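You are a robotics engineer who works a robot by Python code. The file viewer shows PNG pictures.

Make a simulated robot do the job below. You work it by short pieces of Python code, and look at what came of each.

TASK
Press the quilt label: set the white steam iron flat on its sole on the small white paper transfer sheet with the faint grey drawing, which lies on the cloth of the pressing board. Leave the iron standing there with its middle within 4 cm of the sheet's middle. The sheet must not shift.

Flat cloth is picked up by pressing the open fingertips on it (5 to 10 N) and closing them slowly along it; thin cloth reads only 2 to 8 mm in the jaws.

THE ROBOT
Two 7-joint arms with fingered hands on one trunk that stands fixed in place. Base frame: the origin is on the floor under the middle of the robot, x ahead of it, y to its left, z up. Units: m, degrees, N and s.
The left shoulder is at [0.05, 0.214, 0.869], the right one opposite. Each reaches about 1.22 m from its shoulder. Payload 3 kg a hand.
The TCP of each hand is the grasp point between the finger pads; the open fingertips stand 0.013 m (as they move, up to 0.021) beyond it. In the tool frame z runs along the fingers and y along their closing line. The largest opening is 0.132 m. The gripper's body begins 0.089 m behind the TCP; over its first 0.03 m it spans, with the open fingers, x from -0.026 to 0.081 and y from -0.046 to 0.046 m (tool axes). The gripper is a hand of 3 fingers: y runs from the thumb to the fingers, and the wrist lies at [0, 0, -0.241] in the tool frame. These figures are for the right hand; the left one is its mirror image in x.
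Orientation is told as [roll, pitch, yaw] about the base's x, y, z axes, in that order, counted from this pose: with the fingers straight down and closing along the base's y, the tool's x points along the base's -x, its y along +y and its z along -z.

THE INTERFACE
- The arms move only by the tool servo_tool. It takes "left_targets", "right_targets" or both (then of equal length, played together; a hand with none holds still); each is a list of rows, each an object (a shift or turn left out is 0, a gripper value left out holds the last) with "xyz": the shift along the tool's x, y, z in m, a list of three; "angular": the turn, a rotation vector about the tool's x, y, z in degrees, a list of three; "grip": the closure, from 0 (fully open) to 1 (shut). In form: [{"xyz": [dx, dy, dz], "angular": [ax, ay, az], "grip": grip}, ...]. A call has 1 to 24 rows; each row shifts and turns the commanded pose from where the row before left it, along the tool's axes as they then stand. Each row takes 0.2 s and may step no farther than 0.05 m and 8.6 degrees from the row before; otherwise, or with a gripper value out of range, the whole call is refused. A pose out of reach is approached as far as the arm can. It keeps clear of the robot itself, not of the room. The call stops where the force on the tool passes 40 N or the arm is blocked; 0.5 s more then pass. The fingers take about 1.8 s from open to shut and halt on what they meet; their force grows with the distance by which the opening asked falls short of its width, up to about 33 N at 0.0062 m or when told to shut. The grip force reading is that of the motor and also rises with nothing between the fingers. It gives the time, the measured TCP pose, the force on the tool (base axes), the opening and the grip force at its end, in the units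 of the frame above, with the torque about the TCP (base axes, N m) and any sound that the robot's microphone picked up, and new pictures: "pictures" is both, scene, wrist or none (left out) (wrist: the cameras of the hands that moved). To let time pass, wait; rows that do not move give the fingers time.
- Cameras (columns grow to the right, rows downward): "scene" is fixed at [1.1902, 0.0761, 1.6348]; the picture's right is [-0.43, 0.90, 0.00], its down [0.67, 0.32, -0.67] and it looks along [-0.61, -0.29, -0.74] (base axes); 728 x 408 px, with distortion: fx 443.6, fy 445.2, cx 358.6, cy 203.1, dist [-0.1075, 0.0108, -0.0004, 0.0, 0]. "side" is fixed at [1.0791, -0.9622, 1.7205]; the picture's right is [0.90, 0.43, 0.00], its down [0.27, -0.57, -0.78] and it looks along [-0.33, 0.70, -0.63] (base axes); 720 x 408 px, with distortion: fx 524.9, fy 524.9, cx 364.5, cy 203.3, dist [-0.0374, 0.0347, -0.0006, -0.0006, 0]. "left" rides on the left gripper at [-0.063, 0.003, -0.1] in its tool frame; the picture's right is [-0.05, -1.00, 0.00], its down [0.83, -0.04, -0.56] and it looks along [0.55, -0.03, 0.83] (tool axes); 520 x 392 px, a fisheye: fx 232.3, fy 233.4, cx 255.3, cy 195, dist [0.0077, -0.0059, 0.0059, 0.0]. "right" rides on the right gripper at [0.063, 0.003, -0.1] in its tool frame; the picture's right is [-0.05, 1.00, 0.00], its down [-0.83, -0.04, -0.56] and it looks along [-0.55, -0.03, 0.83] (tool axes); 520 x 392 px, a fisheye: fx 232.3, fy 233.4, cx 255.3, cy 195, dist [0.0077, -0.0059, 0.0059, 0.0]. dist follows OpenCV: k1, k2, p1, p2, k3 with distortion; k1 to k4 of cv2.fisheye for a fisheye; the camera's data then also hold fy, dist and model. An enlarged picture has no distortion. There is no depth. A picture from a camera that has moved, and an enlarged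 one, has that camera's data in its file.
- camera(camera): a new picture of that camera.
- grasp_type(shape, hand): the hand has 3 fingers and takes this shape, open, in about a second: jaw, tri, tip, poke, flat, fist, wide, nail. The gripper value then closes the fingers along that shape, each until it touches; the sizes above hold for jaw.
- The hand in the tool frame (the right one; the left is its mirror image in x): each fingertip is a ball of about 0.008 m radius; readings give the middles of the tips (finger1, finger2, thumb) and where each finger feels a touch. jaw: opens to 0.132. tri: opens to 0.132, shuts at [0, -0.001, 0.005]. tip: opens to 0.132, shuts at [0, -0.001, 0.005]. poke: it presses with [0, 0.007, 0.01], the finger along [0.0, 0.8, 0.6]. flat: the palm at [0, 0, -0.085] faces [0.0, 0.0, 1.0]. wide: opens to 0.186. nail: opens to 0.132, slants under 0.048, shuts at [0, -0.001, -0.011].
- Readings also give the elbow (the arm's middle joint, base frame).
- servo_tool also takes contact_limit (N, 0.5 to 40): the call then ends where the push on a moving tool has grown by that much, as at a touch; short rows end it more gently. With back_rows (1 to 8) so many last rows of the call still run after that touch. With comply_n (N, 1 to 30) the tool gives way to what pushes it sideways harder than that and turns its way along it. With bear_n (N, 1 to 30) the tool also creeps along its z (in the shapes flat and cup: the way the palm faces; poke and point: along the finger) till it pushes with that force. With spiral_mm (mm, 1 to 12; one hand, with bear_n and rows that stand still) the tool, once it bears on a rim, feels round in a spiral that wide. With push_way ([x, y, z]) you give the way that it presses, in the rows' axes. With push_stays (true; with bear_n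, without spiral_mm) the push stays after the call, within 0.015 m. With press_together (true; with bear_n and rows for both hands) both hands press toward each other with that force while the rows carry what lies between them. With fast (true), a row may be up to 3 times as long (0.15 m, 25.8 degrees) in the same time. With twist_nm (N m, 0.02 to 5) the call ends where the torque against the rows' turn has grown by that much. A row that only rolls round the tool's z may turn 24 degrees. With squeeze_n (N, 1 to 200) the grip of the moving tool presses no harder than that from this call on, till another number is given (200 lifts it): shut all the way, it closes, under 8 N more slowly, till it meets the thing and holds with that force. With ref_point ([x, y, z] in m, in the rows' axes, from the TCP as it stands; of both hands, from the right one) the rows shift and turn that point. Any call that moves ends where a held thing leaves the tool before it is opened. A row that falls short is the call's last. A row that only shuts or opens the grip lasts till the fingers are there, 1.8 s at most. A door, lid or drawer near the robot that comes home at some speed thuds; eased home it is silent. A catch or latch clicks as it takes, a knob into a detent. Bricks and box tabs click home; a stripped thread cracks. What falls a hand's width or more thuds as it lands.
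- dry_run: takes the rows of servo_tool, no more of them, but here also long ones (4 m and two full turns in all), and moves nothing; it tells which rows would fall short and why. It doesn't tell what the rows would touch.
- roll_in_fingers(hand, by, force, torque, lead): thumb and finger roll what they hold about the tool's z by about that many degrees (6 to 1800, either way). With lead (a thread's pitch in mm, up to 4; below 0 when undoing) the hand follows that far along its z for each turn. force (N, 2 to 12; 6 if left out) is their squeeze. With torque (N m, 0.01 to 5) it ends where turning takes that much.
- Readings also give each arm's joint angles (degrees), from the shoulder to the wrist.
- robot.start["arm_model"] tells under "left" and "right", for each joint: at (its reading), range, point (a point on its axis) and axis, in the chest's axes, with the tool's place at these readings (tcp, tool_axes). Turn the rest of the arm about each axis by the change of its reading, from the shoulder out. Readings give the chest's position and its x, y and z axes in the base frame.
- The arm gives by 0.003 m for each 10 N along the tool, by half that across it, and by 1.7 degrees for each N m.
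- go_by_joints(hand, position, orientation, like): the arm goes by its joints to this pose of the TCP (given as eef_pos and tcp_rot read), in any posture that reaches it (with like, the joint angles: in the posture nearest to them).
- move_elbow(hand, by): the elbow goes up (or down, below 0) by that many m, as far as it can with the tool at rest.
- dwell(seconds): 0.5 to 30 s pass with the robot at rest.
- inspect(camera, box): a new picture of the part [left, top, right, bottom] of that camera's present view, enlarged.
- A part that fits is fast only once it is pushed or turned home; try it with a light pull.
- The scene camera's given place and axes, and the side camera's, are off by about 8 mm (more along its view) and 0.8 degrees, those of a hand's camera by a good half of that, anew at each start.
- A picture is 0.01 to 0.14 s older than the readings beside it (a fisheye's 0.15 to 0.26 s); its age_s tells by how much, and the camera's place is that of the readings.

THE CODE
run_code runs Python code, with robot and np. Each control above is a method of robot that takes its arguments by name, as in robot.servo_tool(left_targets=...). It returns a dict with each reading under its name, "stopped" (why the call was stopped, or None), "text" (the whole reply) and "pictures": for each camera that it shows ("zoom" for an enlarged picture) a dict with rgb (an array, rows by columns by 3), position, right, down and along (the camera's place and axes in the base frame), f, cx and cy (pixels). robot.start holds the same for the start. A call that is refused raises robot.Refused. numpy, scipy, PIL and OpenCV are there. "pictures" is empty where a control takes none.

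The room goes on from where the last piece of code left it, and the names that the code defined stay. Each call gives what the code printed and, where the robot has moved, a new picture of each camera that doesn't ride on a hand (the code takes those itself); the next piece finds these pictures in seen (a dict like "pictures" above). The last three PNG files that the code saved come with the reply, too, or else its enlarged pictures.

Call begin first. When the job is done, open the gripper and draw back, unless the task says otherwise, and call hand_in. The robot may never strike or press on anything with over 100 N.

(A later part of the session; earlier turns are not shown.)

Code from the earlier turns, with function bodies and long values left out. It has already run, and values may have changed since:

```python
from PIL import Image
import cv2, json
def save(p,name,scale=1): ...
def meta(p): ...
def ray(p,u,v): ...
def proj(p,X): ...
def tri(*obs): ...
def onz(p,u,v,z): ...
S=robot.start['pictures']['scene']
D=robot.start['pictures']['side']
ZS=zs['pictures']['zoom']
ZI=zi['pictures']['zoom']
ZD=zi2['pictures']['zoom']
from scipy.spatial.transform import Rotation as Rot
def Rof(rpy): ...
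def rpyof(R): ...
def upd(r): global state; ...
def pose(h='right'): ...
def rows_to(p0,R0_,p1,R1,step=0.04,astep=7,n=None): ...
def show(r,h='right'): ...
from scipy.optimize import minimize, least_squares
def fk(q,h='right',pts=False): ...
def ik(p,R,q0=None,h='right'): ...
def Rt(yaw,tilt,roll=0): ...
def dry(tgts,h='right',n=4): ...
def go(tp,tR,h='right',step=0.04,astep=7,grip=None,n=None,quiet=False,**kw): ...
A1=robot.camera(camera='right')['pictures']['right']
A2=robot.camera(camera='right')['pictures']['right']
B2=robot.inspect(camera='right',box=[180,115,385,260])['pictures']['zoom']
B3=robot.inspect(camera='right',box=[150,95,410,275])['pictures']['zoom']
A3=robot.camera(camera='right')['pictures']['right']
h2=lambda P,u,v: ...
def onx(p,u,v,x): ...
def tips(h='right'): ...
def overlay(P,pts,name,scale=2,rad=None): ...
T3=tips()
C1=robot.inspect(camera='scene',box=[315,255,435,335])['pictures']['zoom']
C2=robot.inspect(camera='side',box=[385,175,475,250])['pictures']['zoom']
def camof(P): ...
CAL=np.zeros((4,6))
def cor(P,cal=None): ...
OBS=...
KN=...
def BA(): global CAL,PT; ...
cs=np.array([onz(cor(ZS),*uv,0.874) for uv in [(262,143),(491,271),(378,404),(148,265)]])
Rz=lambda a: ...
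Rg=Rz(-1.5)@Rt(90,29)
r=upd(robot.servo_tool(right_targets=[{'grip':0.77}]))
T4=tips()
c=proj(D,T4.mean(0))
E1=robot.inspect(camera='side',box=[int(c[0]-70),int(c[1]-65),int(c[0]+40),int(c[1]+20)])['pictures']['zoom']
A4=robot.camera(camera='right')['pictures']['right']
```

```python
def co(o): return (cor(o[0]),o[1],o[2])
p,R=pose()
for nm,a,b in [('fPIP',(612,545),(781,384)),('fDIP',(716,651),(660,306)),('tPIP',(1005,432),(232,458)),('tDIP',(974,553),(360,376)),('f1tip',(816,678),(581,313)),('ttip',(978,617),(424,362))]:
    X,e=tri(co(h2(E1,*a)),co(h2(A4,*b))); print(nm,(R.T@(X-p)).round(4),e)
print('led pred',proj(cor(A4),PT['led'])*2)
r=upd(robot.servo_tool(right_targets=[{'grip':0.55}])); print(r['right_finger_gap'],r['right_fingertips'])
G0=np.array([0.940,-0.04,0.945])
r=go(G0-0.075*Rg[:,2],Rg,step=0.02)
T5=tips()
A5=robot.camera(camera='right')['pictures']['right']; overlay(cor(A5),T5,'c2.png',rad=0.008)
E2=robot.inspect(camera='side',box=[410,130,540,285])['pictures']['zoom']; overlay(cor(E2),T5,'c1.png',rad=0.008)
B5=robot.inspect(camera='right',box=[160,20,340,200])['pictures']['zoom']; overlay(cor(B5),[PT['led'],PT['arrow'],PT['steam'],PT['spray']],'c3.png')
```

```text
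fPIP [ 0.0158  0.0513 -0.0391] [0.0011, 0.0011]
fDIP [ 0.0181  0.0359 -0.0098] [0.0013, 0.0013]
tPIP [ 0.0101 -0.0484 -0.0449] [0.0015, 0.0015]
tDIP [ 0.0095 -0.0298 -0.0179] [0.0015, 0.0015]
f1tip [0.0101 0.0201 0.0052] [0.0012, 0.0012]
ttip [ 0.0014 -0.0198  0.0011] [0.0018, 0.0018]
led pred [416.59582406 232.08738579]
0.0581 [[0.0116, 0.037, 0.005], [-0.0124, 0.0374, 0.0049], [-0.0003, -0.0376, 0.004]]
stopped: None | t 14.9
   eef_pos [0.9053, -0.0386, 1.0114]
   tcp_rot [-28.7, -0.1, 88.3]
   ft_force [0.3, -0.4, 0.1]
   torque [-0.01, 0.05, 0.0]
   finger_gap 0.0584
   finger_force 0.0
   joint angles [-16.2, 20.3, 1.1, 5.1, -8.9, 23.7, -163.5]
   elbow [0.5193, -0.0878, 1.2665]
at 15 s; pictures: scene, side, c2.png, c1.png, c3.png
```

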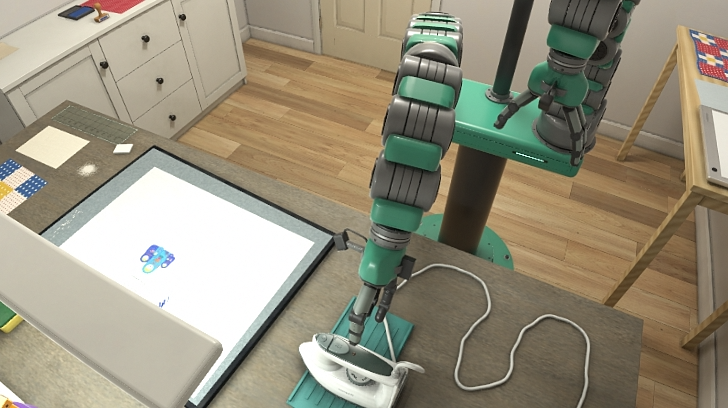

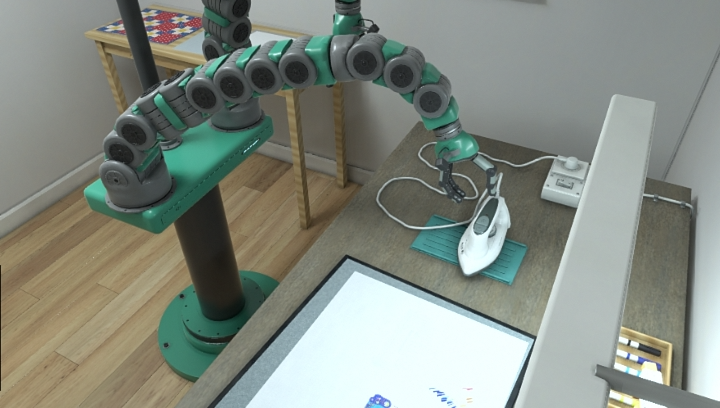

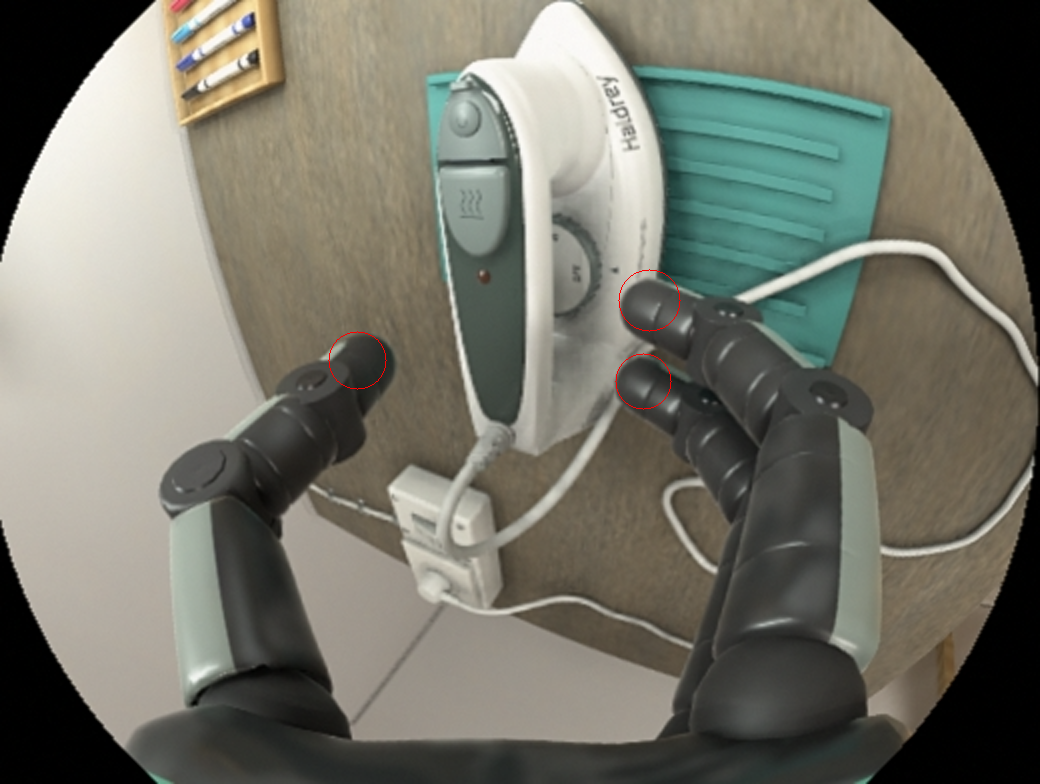

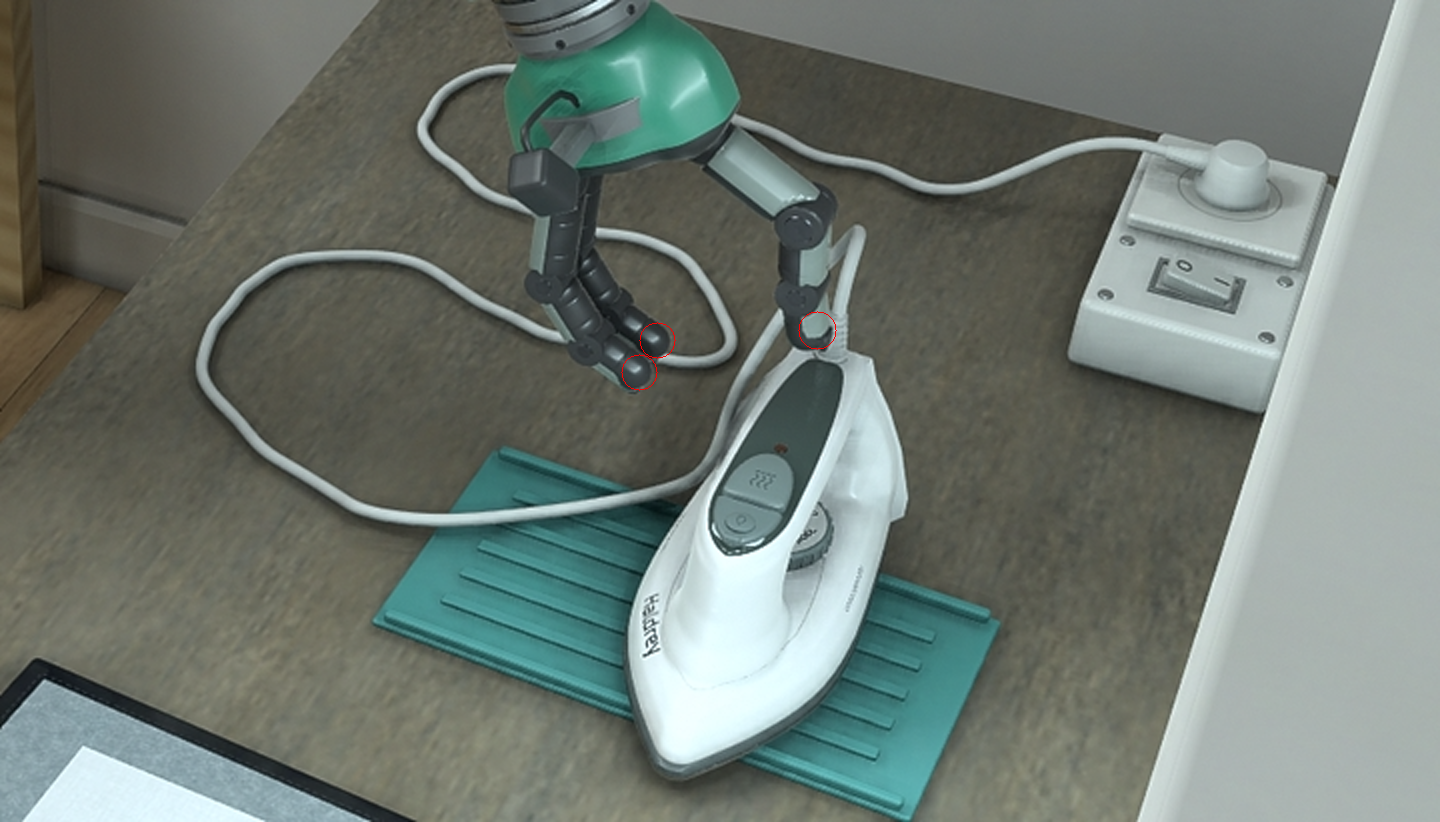

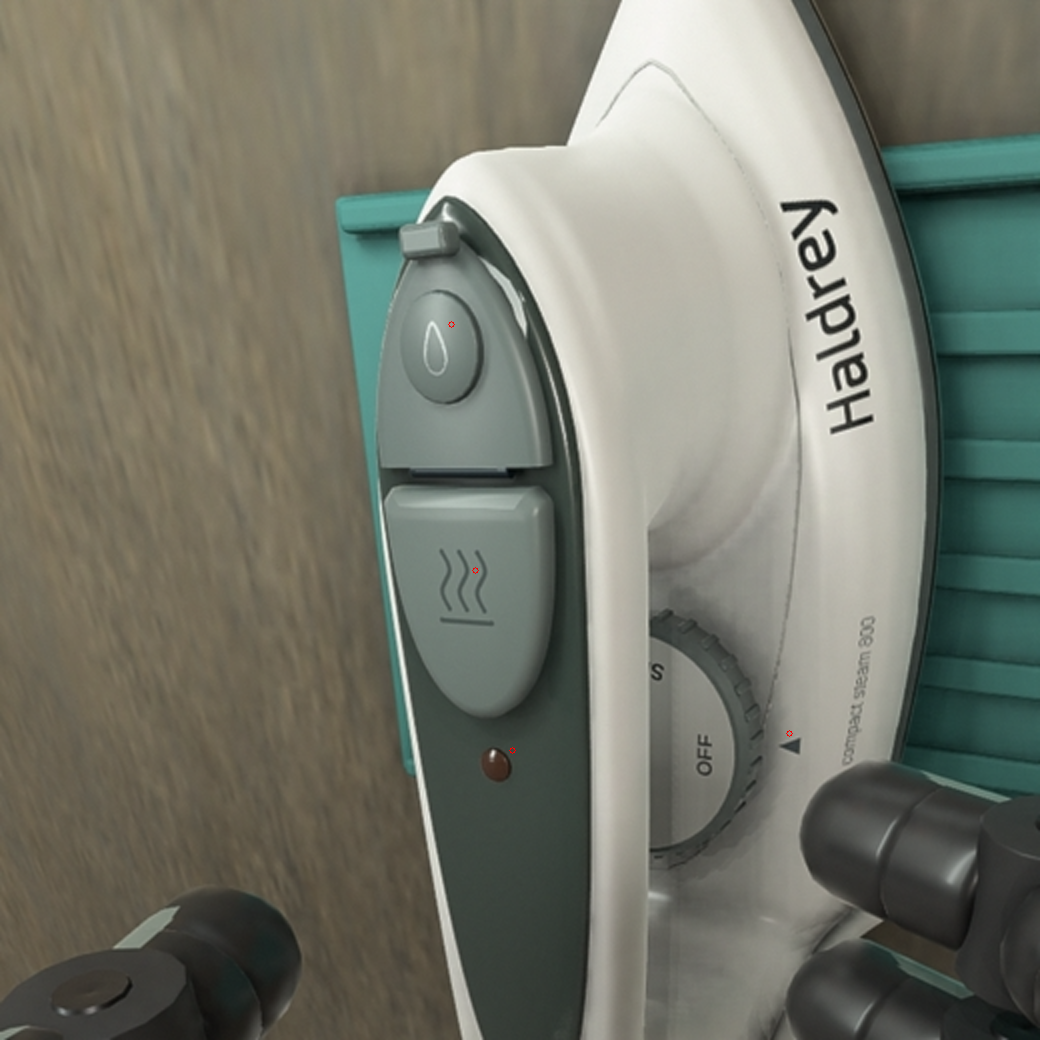

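```python
OBS['led']=[o for o in OBS['led'] if o[0] is not A1]+[h2(B5,496,765),h2(A4,413,232),h2(E2,780,449)]
OBS['arrow']+=[h2(B5,792,746),h2(A4,514,231)]
OBS['steam']+=[h2(B5,465,585)]; OBS['spray']+=[h2(B5,436,349)]
OBS['matnr']+=[h2(A5,891,107),h2(A4,723,95)]
OBS['matfr']=[h2(B5,337,198),(ZI,113,389),h2(E2,910,820)]
BA()
im=np.full((900,900,3),255,np.uint8)
def px(x,z): return (int(450+(x-0.938)*7000),int(450-(z-0.945)*7000))
def line(o,col):
    oo,d=ray(*co(o)); t=((0.938-oo[0])*d[0]+(0.951-oo[2])*d[2])/(d[0]**2+d[2]**2)
    a=oo+d*(t-0.1); b=oo+d*(t+0.1); cv2.line(im,px(a[0],a[2]),px(b[0],b[2]),col,1); print((oo+d*t).round(4))
for o in [h2(B5,418,790),h2(B5,648,765),h2(B3,470,714),h2(B3,470,640),h2(B2,468,546),h2(B2,468,668),h2(A4,392,235),h2(A4,456,232)]: line(o,(0,0,255))
for o in [(ZI,357,180),(ZI,326,259),h2(E2,742,432),h2(E2,824,470)]: line(o,(0,160,0))
for o in [h2(B5,735,755),h2(B2,510,428),h2(B2,500,502),h2(B3,510,530),h2(B3,500,566)]: line(o,(255,0,255))
for x in np.arange(0.88,1.0,0.01):
    cv2.putText(im,'%.2f'%x,(px(x,0.885)[0]-15,890),0,0.45,(0,0,0))
    for z in np.arange(0.89,1.01,0.01): cv2.circle(im,px(x,z),1,(0,0,0),-1)
for z in np.arange(0.89,1.01,0.01): cv2.putText(im,'%.2f'%z,(0,px(0.88,z)[1]),0,0.45,(0,0,0))
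for n in ('led','arrow'): cv2.circle(im,px(PT[n][0],PT[n][2]),5,(255,0,0),-1)
Image.fromarray(im).save('c1.png')
```

```text
[[ 5.200e+00  5.100e-01 -2.059e+01 -6.000e-02  3.100e-01  1.000e-02]
 [ 2.490e+00 -5.730e+00  4.150e+00 -2.300e-01 -2.700e-01 -3.700e-01]
 [ 2.890e+00  3.020e+00  2.060e+00 -1.900e-01 -5.600e-01  2.000e-02]
 [ 0.000e+00  0.000e+00  0.000e+00 -0.000e+00  0.000e+00 -0.000e+00]]
led [ 0.9382 -0.0416  0.9649] [np.float64(0.2), np.float64(0.5), np.float64(0.4), np.float64(1.2), np.float64(0.2), np.float64(1.8), np.float64(0.8), np.float64(0.4)]
matnr [ 0.7887 -0.1125  0.8626] [np.float64(0.9), np.float64(1.3), np.float64(0.2), np.float64(0.2), np.float64(0.3), np.float64(1.2), np.float64(0.9)]
matnl [0.7963 0.0205 0.8621] [np.float64(0.5), np.float64(0.7), np.float64(1.2), np.float64(0.6), np.float64(0.7)]
rib1 [ 0.8127 -0.0874  0.8659] [np.float64(0.2), np.float64(0.3), np.float64(0.7), np.float64(0.5)]
rib2 [ 0.8139 -0.0675  0.8656] [np.float64(0.2), np.float64(0.4), np.float64(0.7), np.float64(0.4)]
rib3 [ 0.8152 -0.0474  0.8654] [np.float64(0.1), np.float64(0.6), np.float64(0.5)]
rib5 [ 0.8177 -0.0076  0.866 ] [np.float64(0.2), np.float64(0.2), np.float64(0.8), np.float64(0.7)]
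cloth [ 0.7115 -0.2452  0.8731] [np.float64(0.1), np.float64(1.5), np.float64(1.5)]
boottop [0.9397 0.0319 0.9856] [np.float64(0.4), np.float64(0.2), np.float64(0.7)]
arrow [ 0.9101 -0.0266  0.9036] [np.float64(0.4), np.float64(0.4), np.float64(1.3), np.float64(0.9)]
steam [ 0.9377 -0.0685  0.9691] [np.float64(0.6), np.float64(0.4), np.float64(0.2), np.float64(0.7)]
spray [ 0.937  -0.097   0.9692] [np.float64(0.7), np.float64(0.5), np.float64(0.7), np.float64(1.4)]
matfr [ 1.0312 -0.127   0.8661] [np.float64(0.1), np.float64(0.3), np.float64(0.2)]
[np.float64(1.1), np.float64(0.6), np.float64(0.6), np.float64(0.3), np.float64(1.7), np.float64(0.7), np.float64(0.4), np.float64(0.6)]
[ 0.9557 -0.034   0.9653]
[ 0.9227 -0.0341  0.9437]
[ 0.938  -0.042   0.9629]
[ 0.937  -0.0407  0.9411]
[ 0.9335 -0.0399  0.9395]
[ 0.9429 -0.0413  0.9695]
[ 0.9535 -0.041   0.9666]
[ 0.9262 -0.0363  0.942 ]
[ 0.9168 -0.0443  0.9597]
[ 0.9534 -0.0436  0.9456]
[ 0.9183 -0.0259  0.9551]
[ 0.9553 -0.0266  0.9483]
[ 0.9085 -0.0359  0.9399]
[ 0.9183 -0.0283  0.9138]
[ 0.9285 -0.0313  0.9296]
[ 0.928  -0.0273  0.9099]
[ 0.932  -0.0306  0.9198]
at 15 s; pictures: c1.png
```

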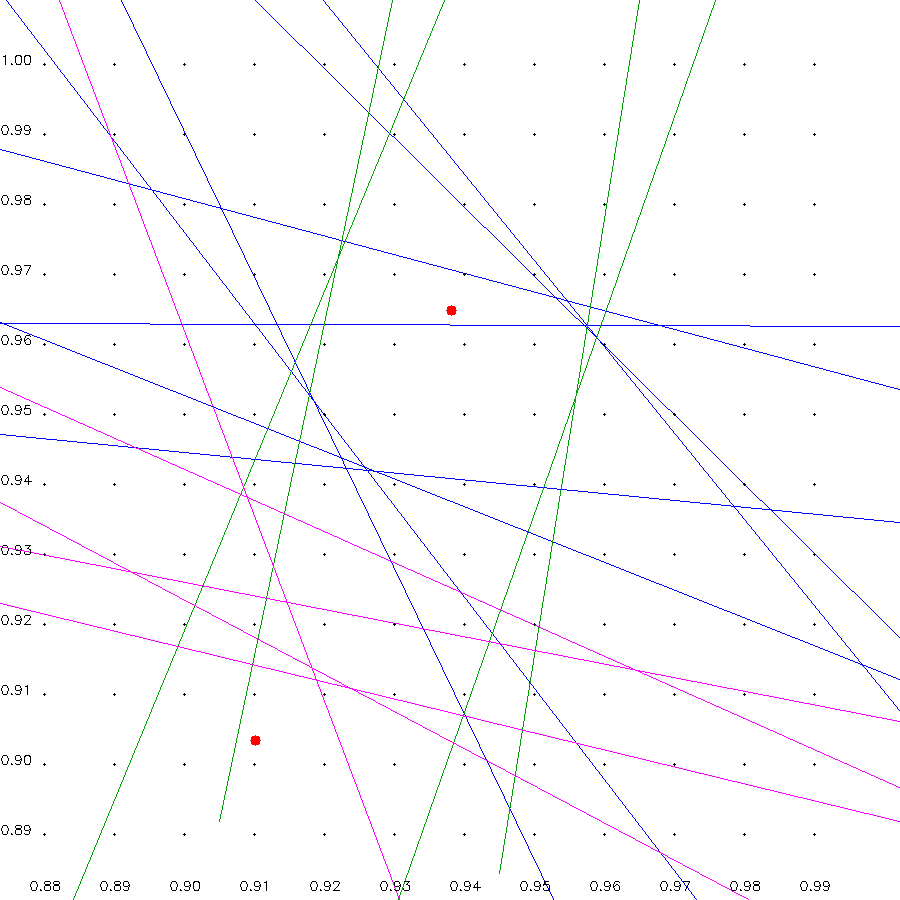

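```python
G=np.array([0.941,-0.041,0.951])
r=go(G-0.04*Rg[:,2],Rg,step=0.01,contact_limit=4)
if not r['stopped']:
    r=go(G-0.015*Rg[:,2],Rg,step=0.006,contact_limit=3)
if not r['stopped']:
    r=go(G,Rg,step=0.004,contact_limit=3)
print(r['text']); print(tips())
def look(box_side=[420,140,540,285],box_scene=[290,270,440,408]):
    A=robot.camera(camera='right')['pictures']['right']; save(A,'c1.png',2)
    E=robot.inspect(camera='side',box=box_side)['pictures']['zoom']; save(E,'c2.png',2)
    F=robot.inspect(camera='scene',box=box_scene)['pictures']['zoom']; save(F,'c3.png',2)
    return A,E,F
A6,E6,F6=look()
```

```text
stopped: None | t 16.4
   eef_pos [0.9227, -0.0392, 0.9855]
   tcp_rot [-29.1, 0.3, 88.4]
   ft_force [0.1, -0.6, 0.5]
   torque [-0.01, 0.0, 0.0]
   finger_gap 0.0584
   finger_force 0.1
   joint angles [-15.7, 21.7, 1.0, 4.1, -9.0, 23.6, -163.9]
   elbow [0.5361, -0.0897, 1.2437]
stopped: None | t 17.9
   eef_pos [0.9321, -0.0424, 0.9648]
   tcp_rot [-29.3, -0.2, 88.8]
   ft_force [-0.3, 0.0, 0.2]
   torque [0.01, 0.0, 0.02]
   finger_gap 0.0584
   finger_force 0.1
   joint angles [-15.2, 22.6, 1.1, 3.6, -8.0, 23.1, -164.9]
   elbow [0.5484, -0.0927, 1.2207]
stopped: None | t 19.3
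   eef_pos [0.9423, -0.0406, 0.9514]
   tcp_rot [-29.0, 0.0, 88.3]
   ft_force [-0.4, -0.3, 0.3]
   torque [0.01, 0.04, 0.05]
   finger_gap 0.0584
   finger_force 0.1
   joint angles [-15.0, 24.0, 0.9, 1.9, -8.0, 24.1, -164.7]
   elbow [0.5584, -0.0885, 1.2009]
time: 19.3
left_eef_pos: [0.519, 0.1255, 1.1526]
left_tcp_rot: [0.0, 0.0, -12.6]
left_ft_force: [-1.0, -0.9, -0.1]
left_torque: [0.03, 0.0, 0.0]
left_finger_gap: 0.1319
left_finger_force: 0.1
left_shape: jaw
left_fingertips: [[-0.0119, 0.0746, 0.0049], [0.0117, 0.0732, 0.005], [0.0, -0.0748, 0.0036]]
left_joint angles: [-10.4, 4.1, -0.2, 17.7, 0.4, 32.3, 88.0]
left_elbow: [0.2772, 0.1703, 1.477]
right_eef_pos: [0.9423, -0.0406, 0.9514]
right_tcp_rot: [-29.0, 0.0, 88.3]
right_ft_force: [-0.4, -0.3, 0.3]
right_torque: [0.01, 0.04, 0.05]
right_finger_gap: 0.0584
right_finger_force: 0.1
right_shape: jaw
right_fingertips: [[0.0116, 0.037, 0.005], [-0.0124, 0.0374, 0.0049], [-0.0008, -0.0397, 0.0041]]
right_joint angles: [-15.0, 24.0, 0.9, 1.9, -8.0, 24.1, -164.7]
right_elbow: [0.5584, -0.0885, 1.2009]
right joints allow a turn about the tool's z of: [340.0, -10.0]
chest position: [-0.0003, 0.0002, 0.9538]
chest axes: [[1.0, 0.0, 0.0], [0.0, 1.0, 0.0], [0.0, 0.0, 1.0]]
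[[ 0.91203217 -0.05130678  0.92908895]
 [ 0.912346   -0.02730553  0.92898248]
 [ 0.9790177  -0.0408894   0.967061  ]]
at 19 s; pictures: scene, side, c1.png, c2.png, c3.png
```

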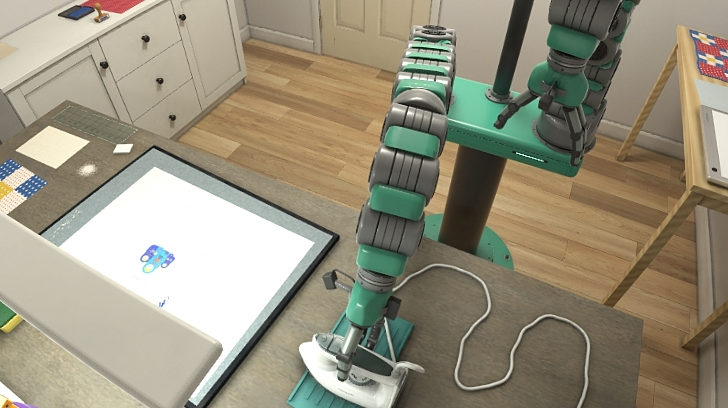

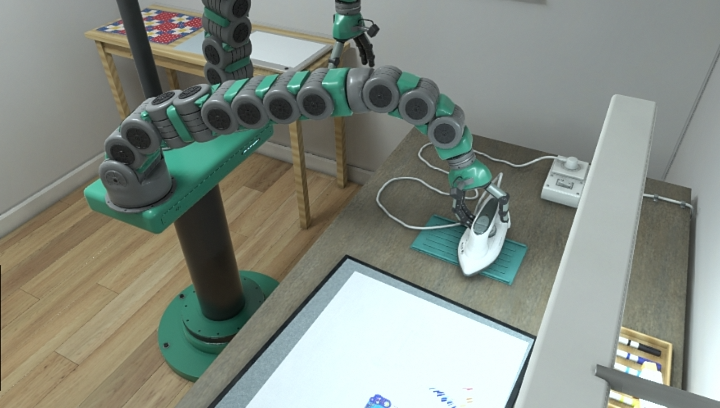

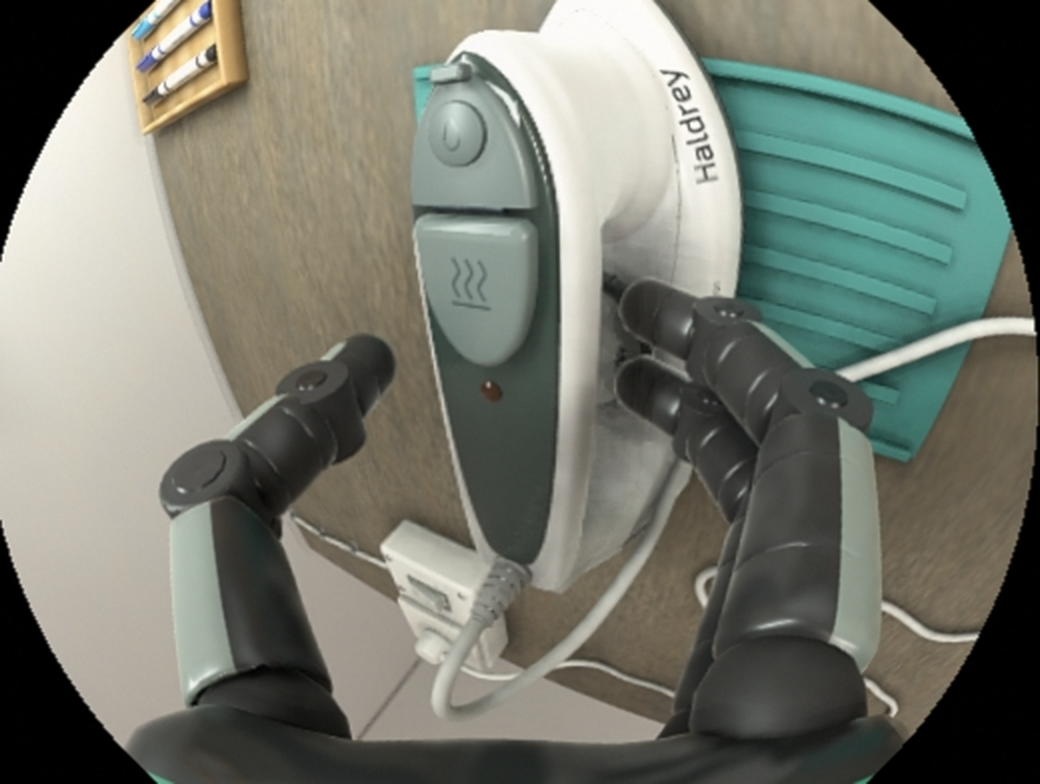

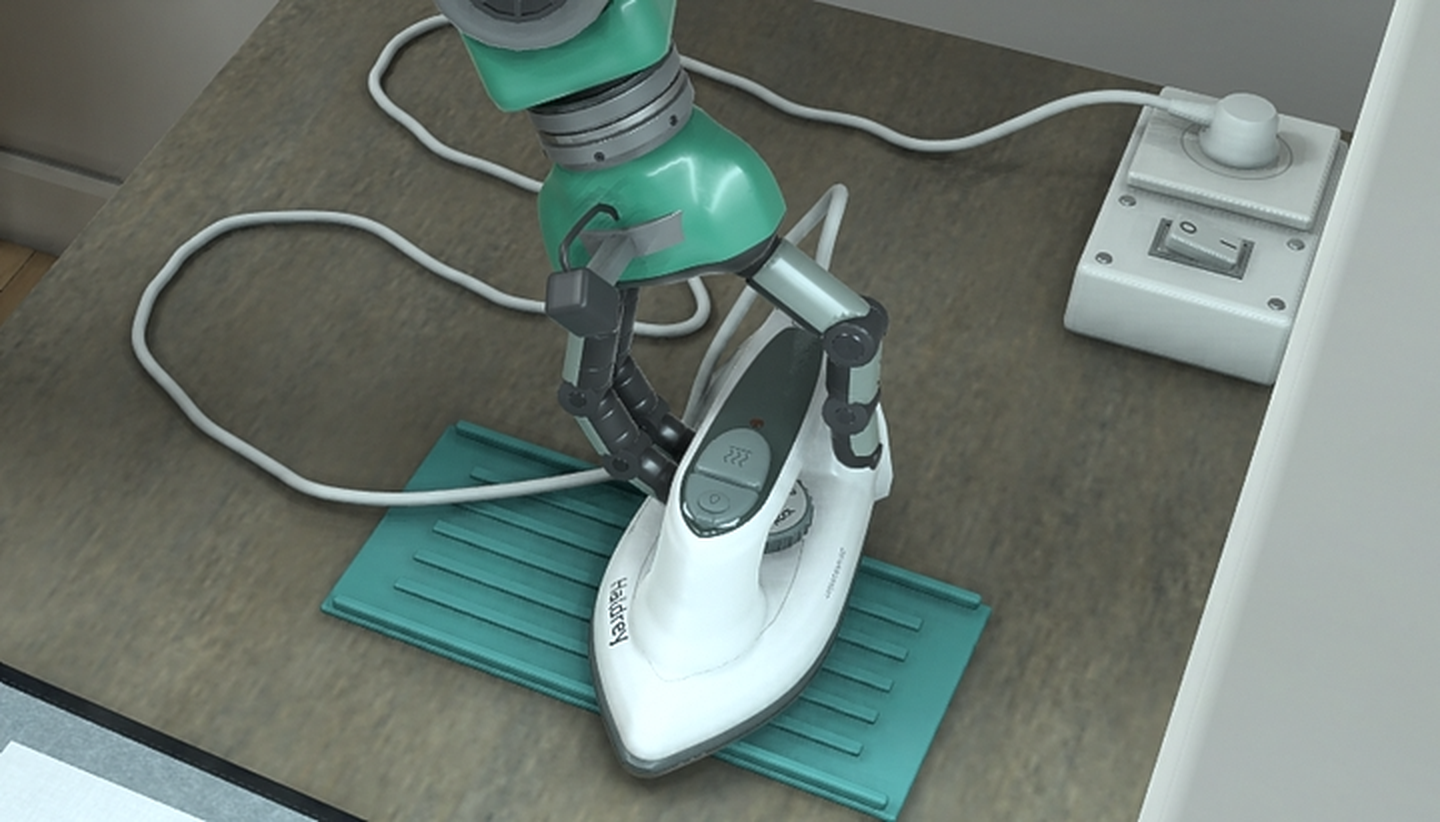

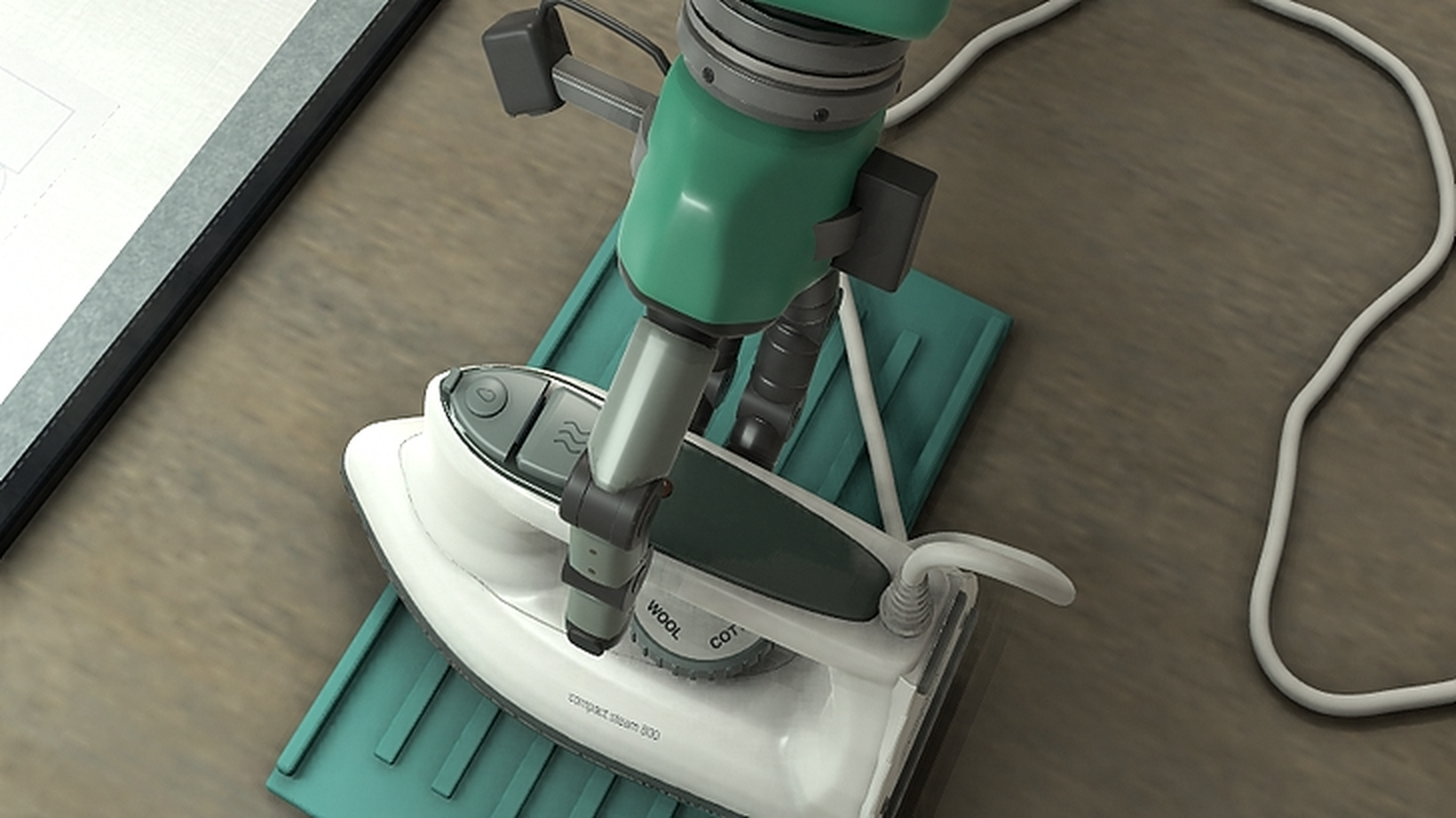

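```python
def brief(r):
    print('\n'.join(l for l in r['text'].split('\n') if not l.startswith('left') and not l.startswith('chest')))
r=upd(robot.servo_tool(right_targets=[{'grip':1.0},{},{},{}],squeeze_n=6))
brief(r); print(tips())
A7,E7,F7=look()
```

```text
time: 21.5
right_eef_pos: [0.9438, -0.042, 0.9502]
right_tcp_rot: [-29.0, 0.0, 88.3]
right_ft_force: [3.5, 0.7, 0.6]
right_mean force: [1.05, -0.01, 0.05]
right_torque: [-0.02, -0.03, 0.04]
right_finger_gap: 0.0295
right_finger_force: 5.3
right_shape: jaw
right_fingertips: [[0.012, 0.0236, 0.0048], [-0.0115, 0.0225, 0.0054], [0.0001, -0.0239, 0.0046]]
right_touch: [[0.0113, 0.018, -0.0003], [-0.0121, 0.0193, 0.0003], [-0.0009, -0.0179, 0.0011]]
right_joint angles: [-15.0, 24.0, 0.9, 1.9, -8.0, 24.1, -164.6]
right_elbow: [0.5622, -0.0909, 1.2008]
right joints allow a turn about the tool's z of: [340.0, -10.0]
[[ 0.92513813 -0.05345141  0.93456032]
 [ 0.9270877  -0.02999893  0.93456884]
 [ 0.96692039 -0.04278624  0.9577637 ]]
at 22 s; pictures: scene, side, c1.png, c2.png, c3.png
```

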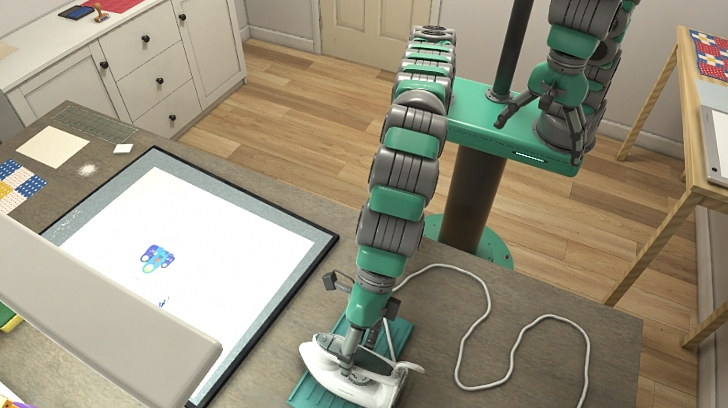

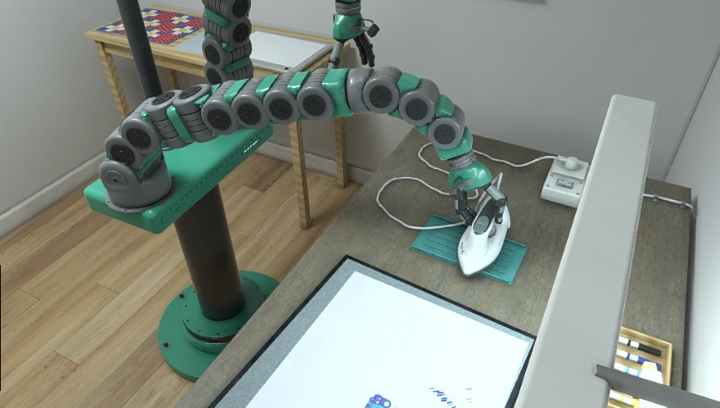

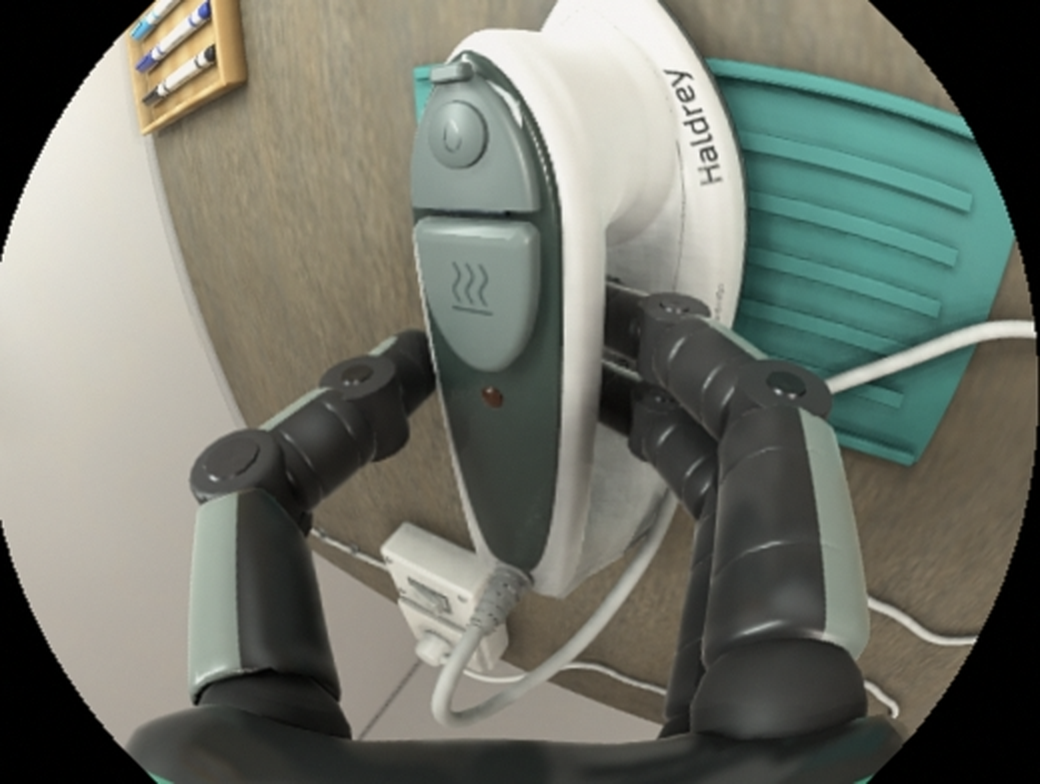

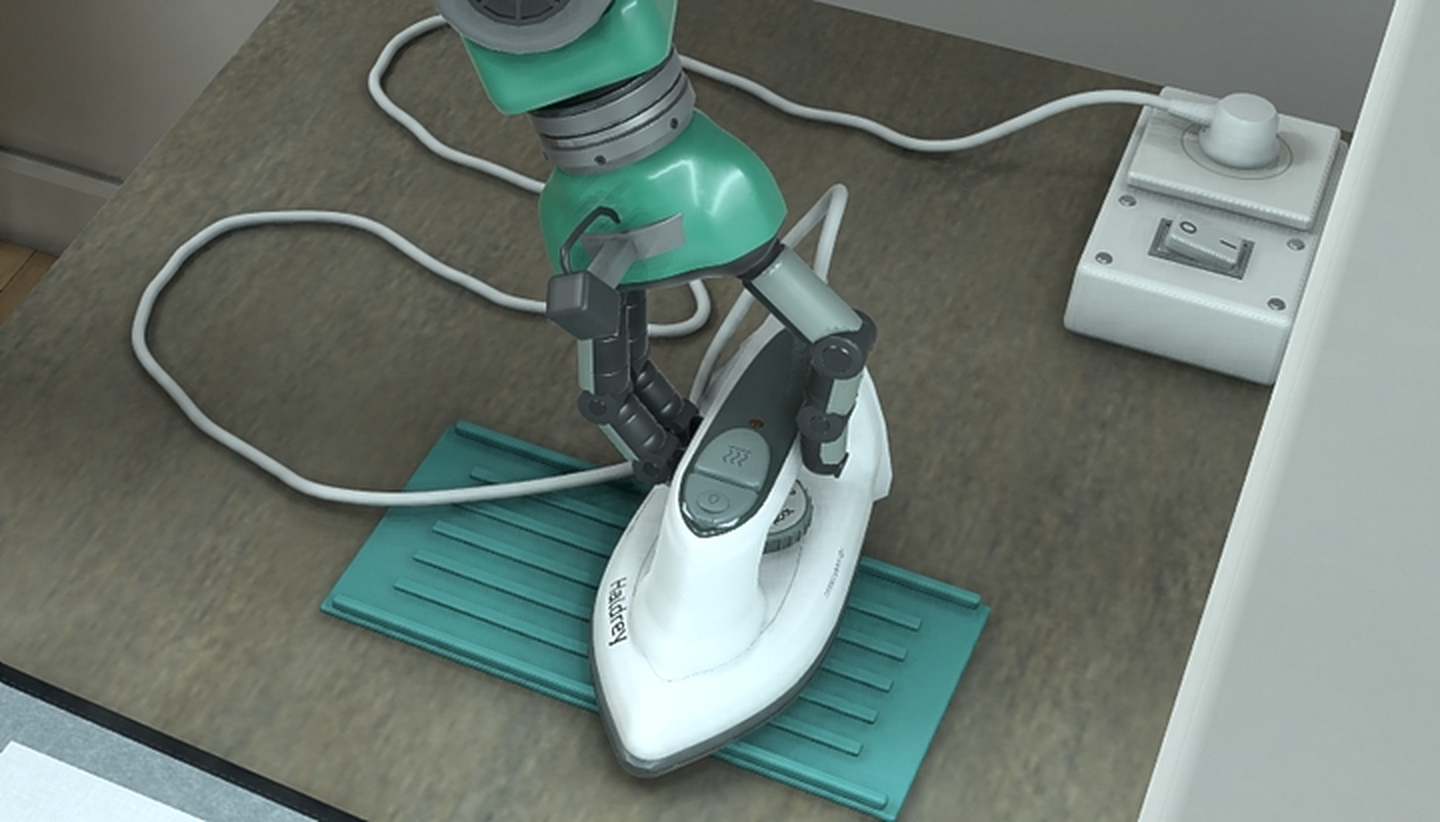

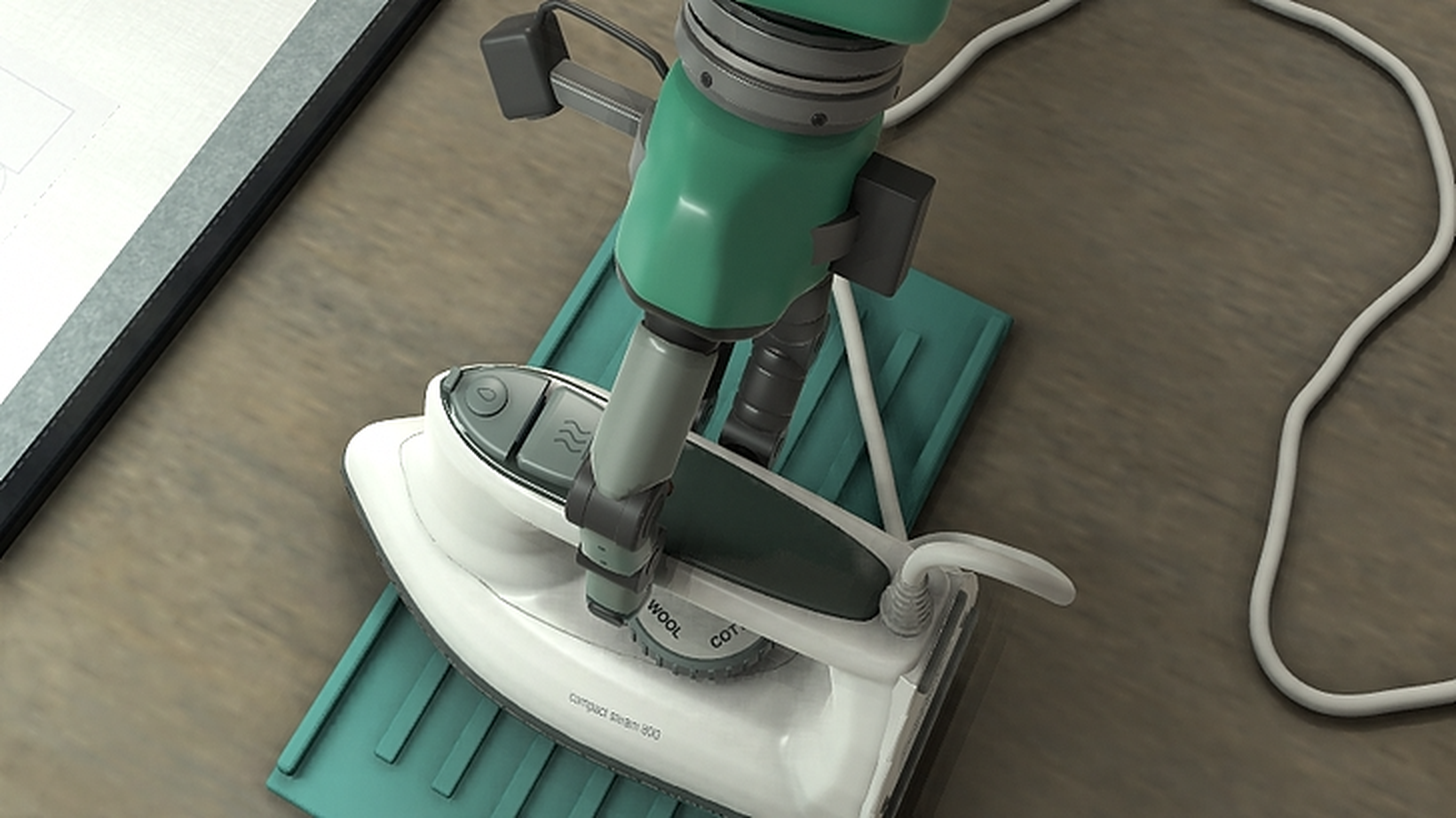

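```python
r=upd(robot.servo_tool(right_targets=[{'grip':0.68},{},{}]))
print(r['right_eef_pos'],r['right_finger_gap'])
r=upd(robot.servo_tool(right_targets=[{'xyz':[0,0.0005,-0.0035]},{},{}]))
print(r['right_eef_pos'],r['right_finger_gap'])
r=upd(robot.servo_tool(right_targets=[{'grip':1.0},{},{},{}],squeeze_n=7))
brief(r); print(tips())
```

```text
[0.9407, -0.0406, 0.9506] 0.041
[0.9405, -0.0403, 0.9538] 0.041
time: 25.4
right_eef_pos: [0.9408, -0.0404, 0.9537]
right_tcp_rot: [-29.0, 0.0, 88.3]
right_ft_force: [0.3, 0.9, 0.0]
right_mean force: [0.19, 0.18, -0.13]
right_torque: [0.07, -0.03, 0.0]
right_finger_gap: 0.0327
right_finger_force: 7.4
right_shape: jaw
right_fingertips: [[0.0122, 0.0239, 0.0065], [-0.0122, 0.0244, 0.005], [0.0, -0.0252, 0.0041]]
right_touch: [[0.0105, 0.0177, 0.0038], [-0.0115, 0.0182, 0.0029], [-0.0004, -0.0186, 0.0067]]
right_joint angles: [-15.0, 23.7, 0.9, 2.3, -8.1, 23.9, -164.4]
right_elbow: [0.5531, -0.0895, 1.2079]
right joints allow a turn about the tool's z of: [340.0, -10.0]
[[ 0.92269374 -0.05206799  0.93642802]
 [ 0.92225358 -0.02764418  0.93749755]
 [ 0.96481756 -0.04111282  0.96233126]]
at 25 s; pictures: scene, side
```

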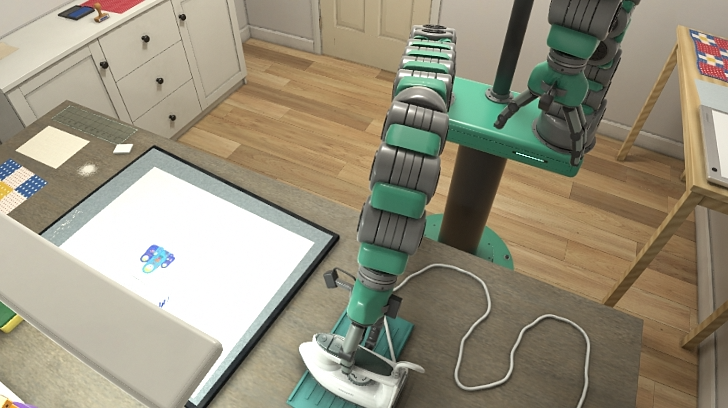

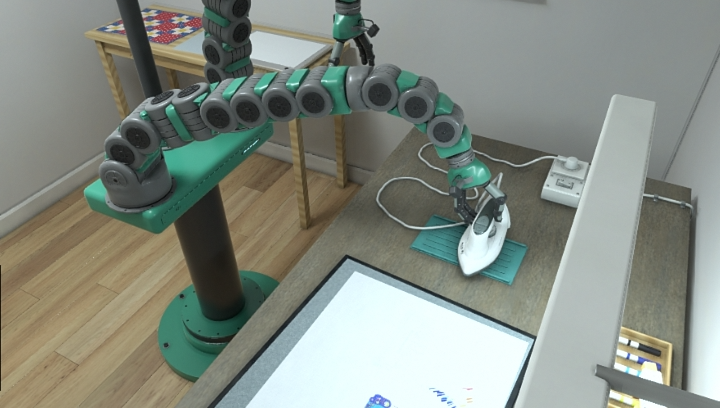

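```python
r=upd(robot.servo_tool(right_targets=[{'grip':0.67},{},{}]))
r=upd(robot.servo_tool(right_targets=[{'xyz':[0,0.0,0.0022]},{},{}]))
print(r['right_eef_pos'],r['right_finger_gap'])
r=upd(robot.servo_tool(right_targets=[{'grip':1.0},{},{},{}],squeeze_n=7))
brief(r)
Rest=robot.camera(camera='right')['pictures']['right']; Prest=pose()
r=upd(robot.servo_tool(right_targets=[{'grip':1.0},{},{},{},{}],squeeze_n=200))
brief(r); print(tips())
A8,E8,F8=look()
```

```text
[0.9418, -0.0412, 0.953] 0.043
time: 29.9
right_eef_pos: [0.9415, -0.041, 0.9516]
right_tcp_rot: [-29.0, 0.0, 88.3]
right_ft_force: [1.0, -0.9, 0.9]
right_mean force: [0.85, -0.03, 0.12]
right_torque: [-0.03, -0.06, 0.0]
right_finger_gap: 0.0328
right_finger_force: 7.2
right_shape: jaw
right_fingertips: [[0.0119, 0.024, 0.0054], [-0.0127, 0.0239, 0.0053], [-0.0001, -0.0248, 0.0036]]
right_touch: [[0.0117, 0.0199, 0.0023], [-0.0106, 0.018, 0.0026], [0.0003, -0.018, 0.0034]]
right_joint angles: [-15.0, 23.8, 0.9, 2.2, -8.1, 23.9, -164.5]
right_elbow: [0.557, -0.0873, 1.2011]
right joints allow a turn about the tool's z of: [340.0, -10.0]
time: 32.1
right_eef_pos: [0.9413, -0.0414, 0.9514]
right_tcp_rot: [-29.3, -0.1, 88.3]
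right_ft_force: [0.2, 0.0, -1.3]
right_mean force: [0.26, -0.15, -0.86]
right_torque: [-0.02, -0.26, 0.04]
right_finger_gap: 0.0063
right_finger_force: 33.2
right_shape: jaw
right_fingertips: [[0.0118, 0.0032, 0.0018], [-0.0124, 0.0037, 0.001], [0.0005, -0.0001, -0.0033]]
right_touch: [[0.0124, 0.0258, -0.0313], [-0.0122, 0.0268, -0.0294], [-0.0006, -0.0078, -0.0228]]
right_joint angles: [-15.0, 23.5, 0.9, 2.6, -8.2, 23.5, -164.3]
right_elbow: [0.5555, -0.0882, 1.2045]
right joints allow a turn about the tool's z of: [340.0, -10.0]
[[ 0.93904121 -0.05313266  0.94824366]
 [ 0.93893193 -0.02891959  0.94873886]
 [ 0.93975793 -0.04185956  0.95432589]]
at 32 s; pictures: scene, side, c1.png, c2.png, c3.png
```

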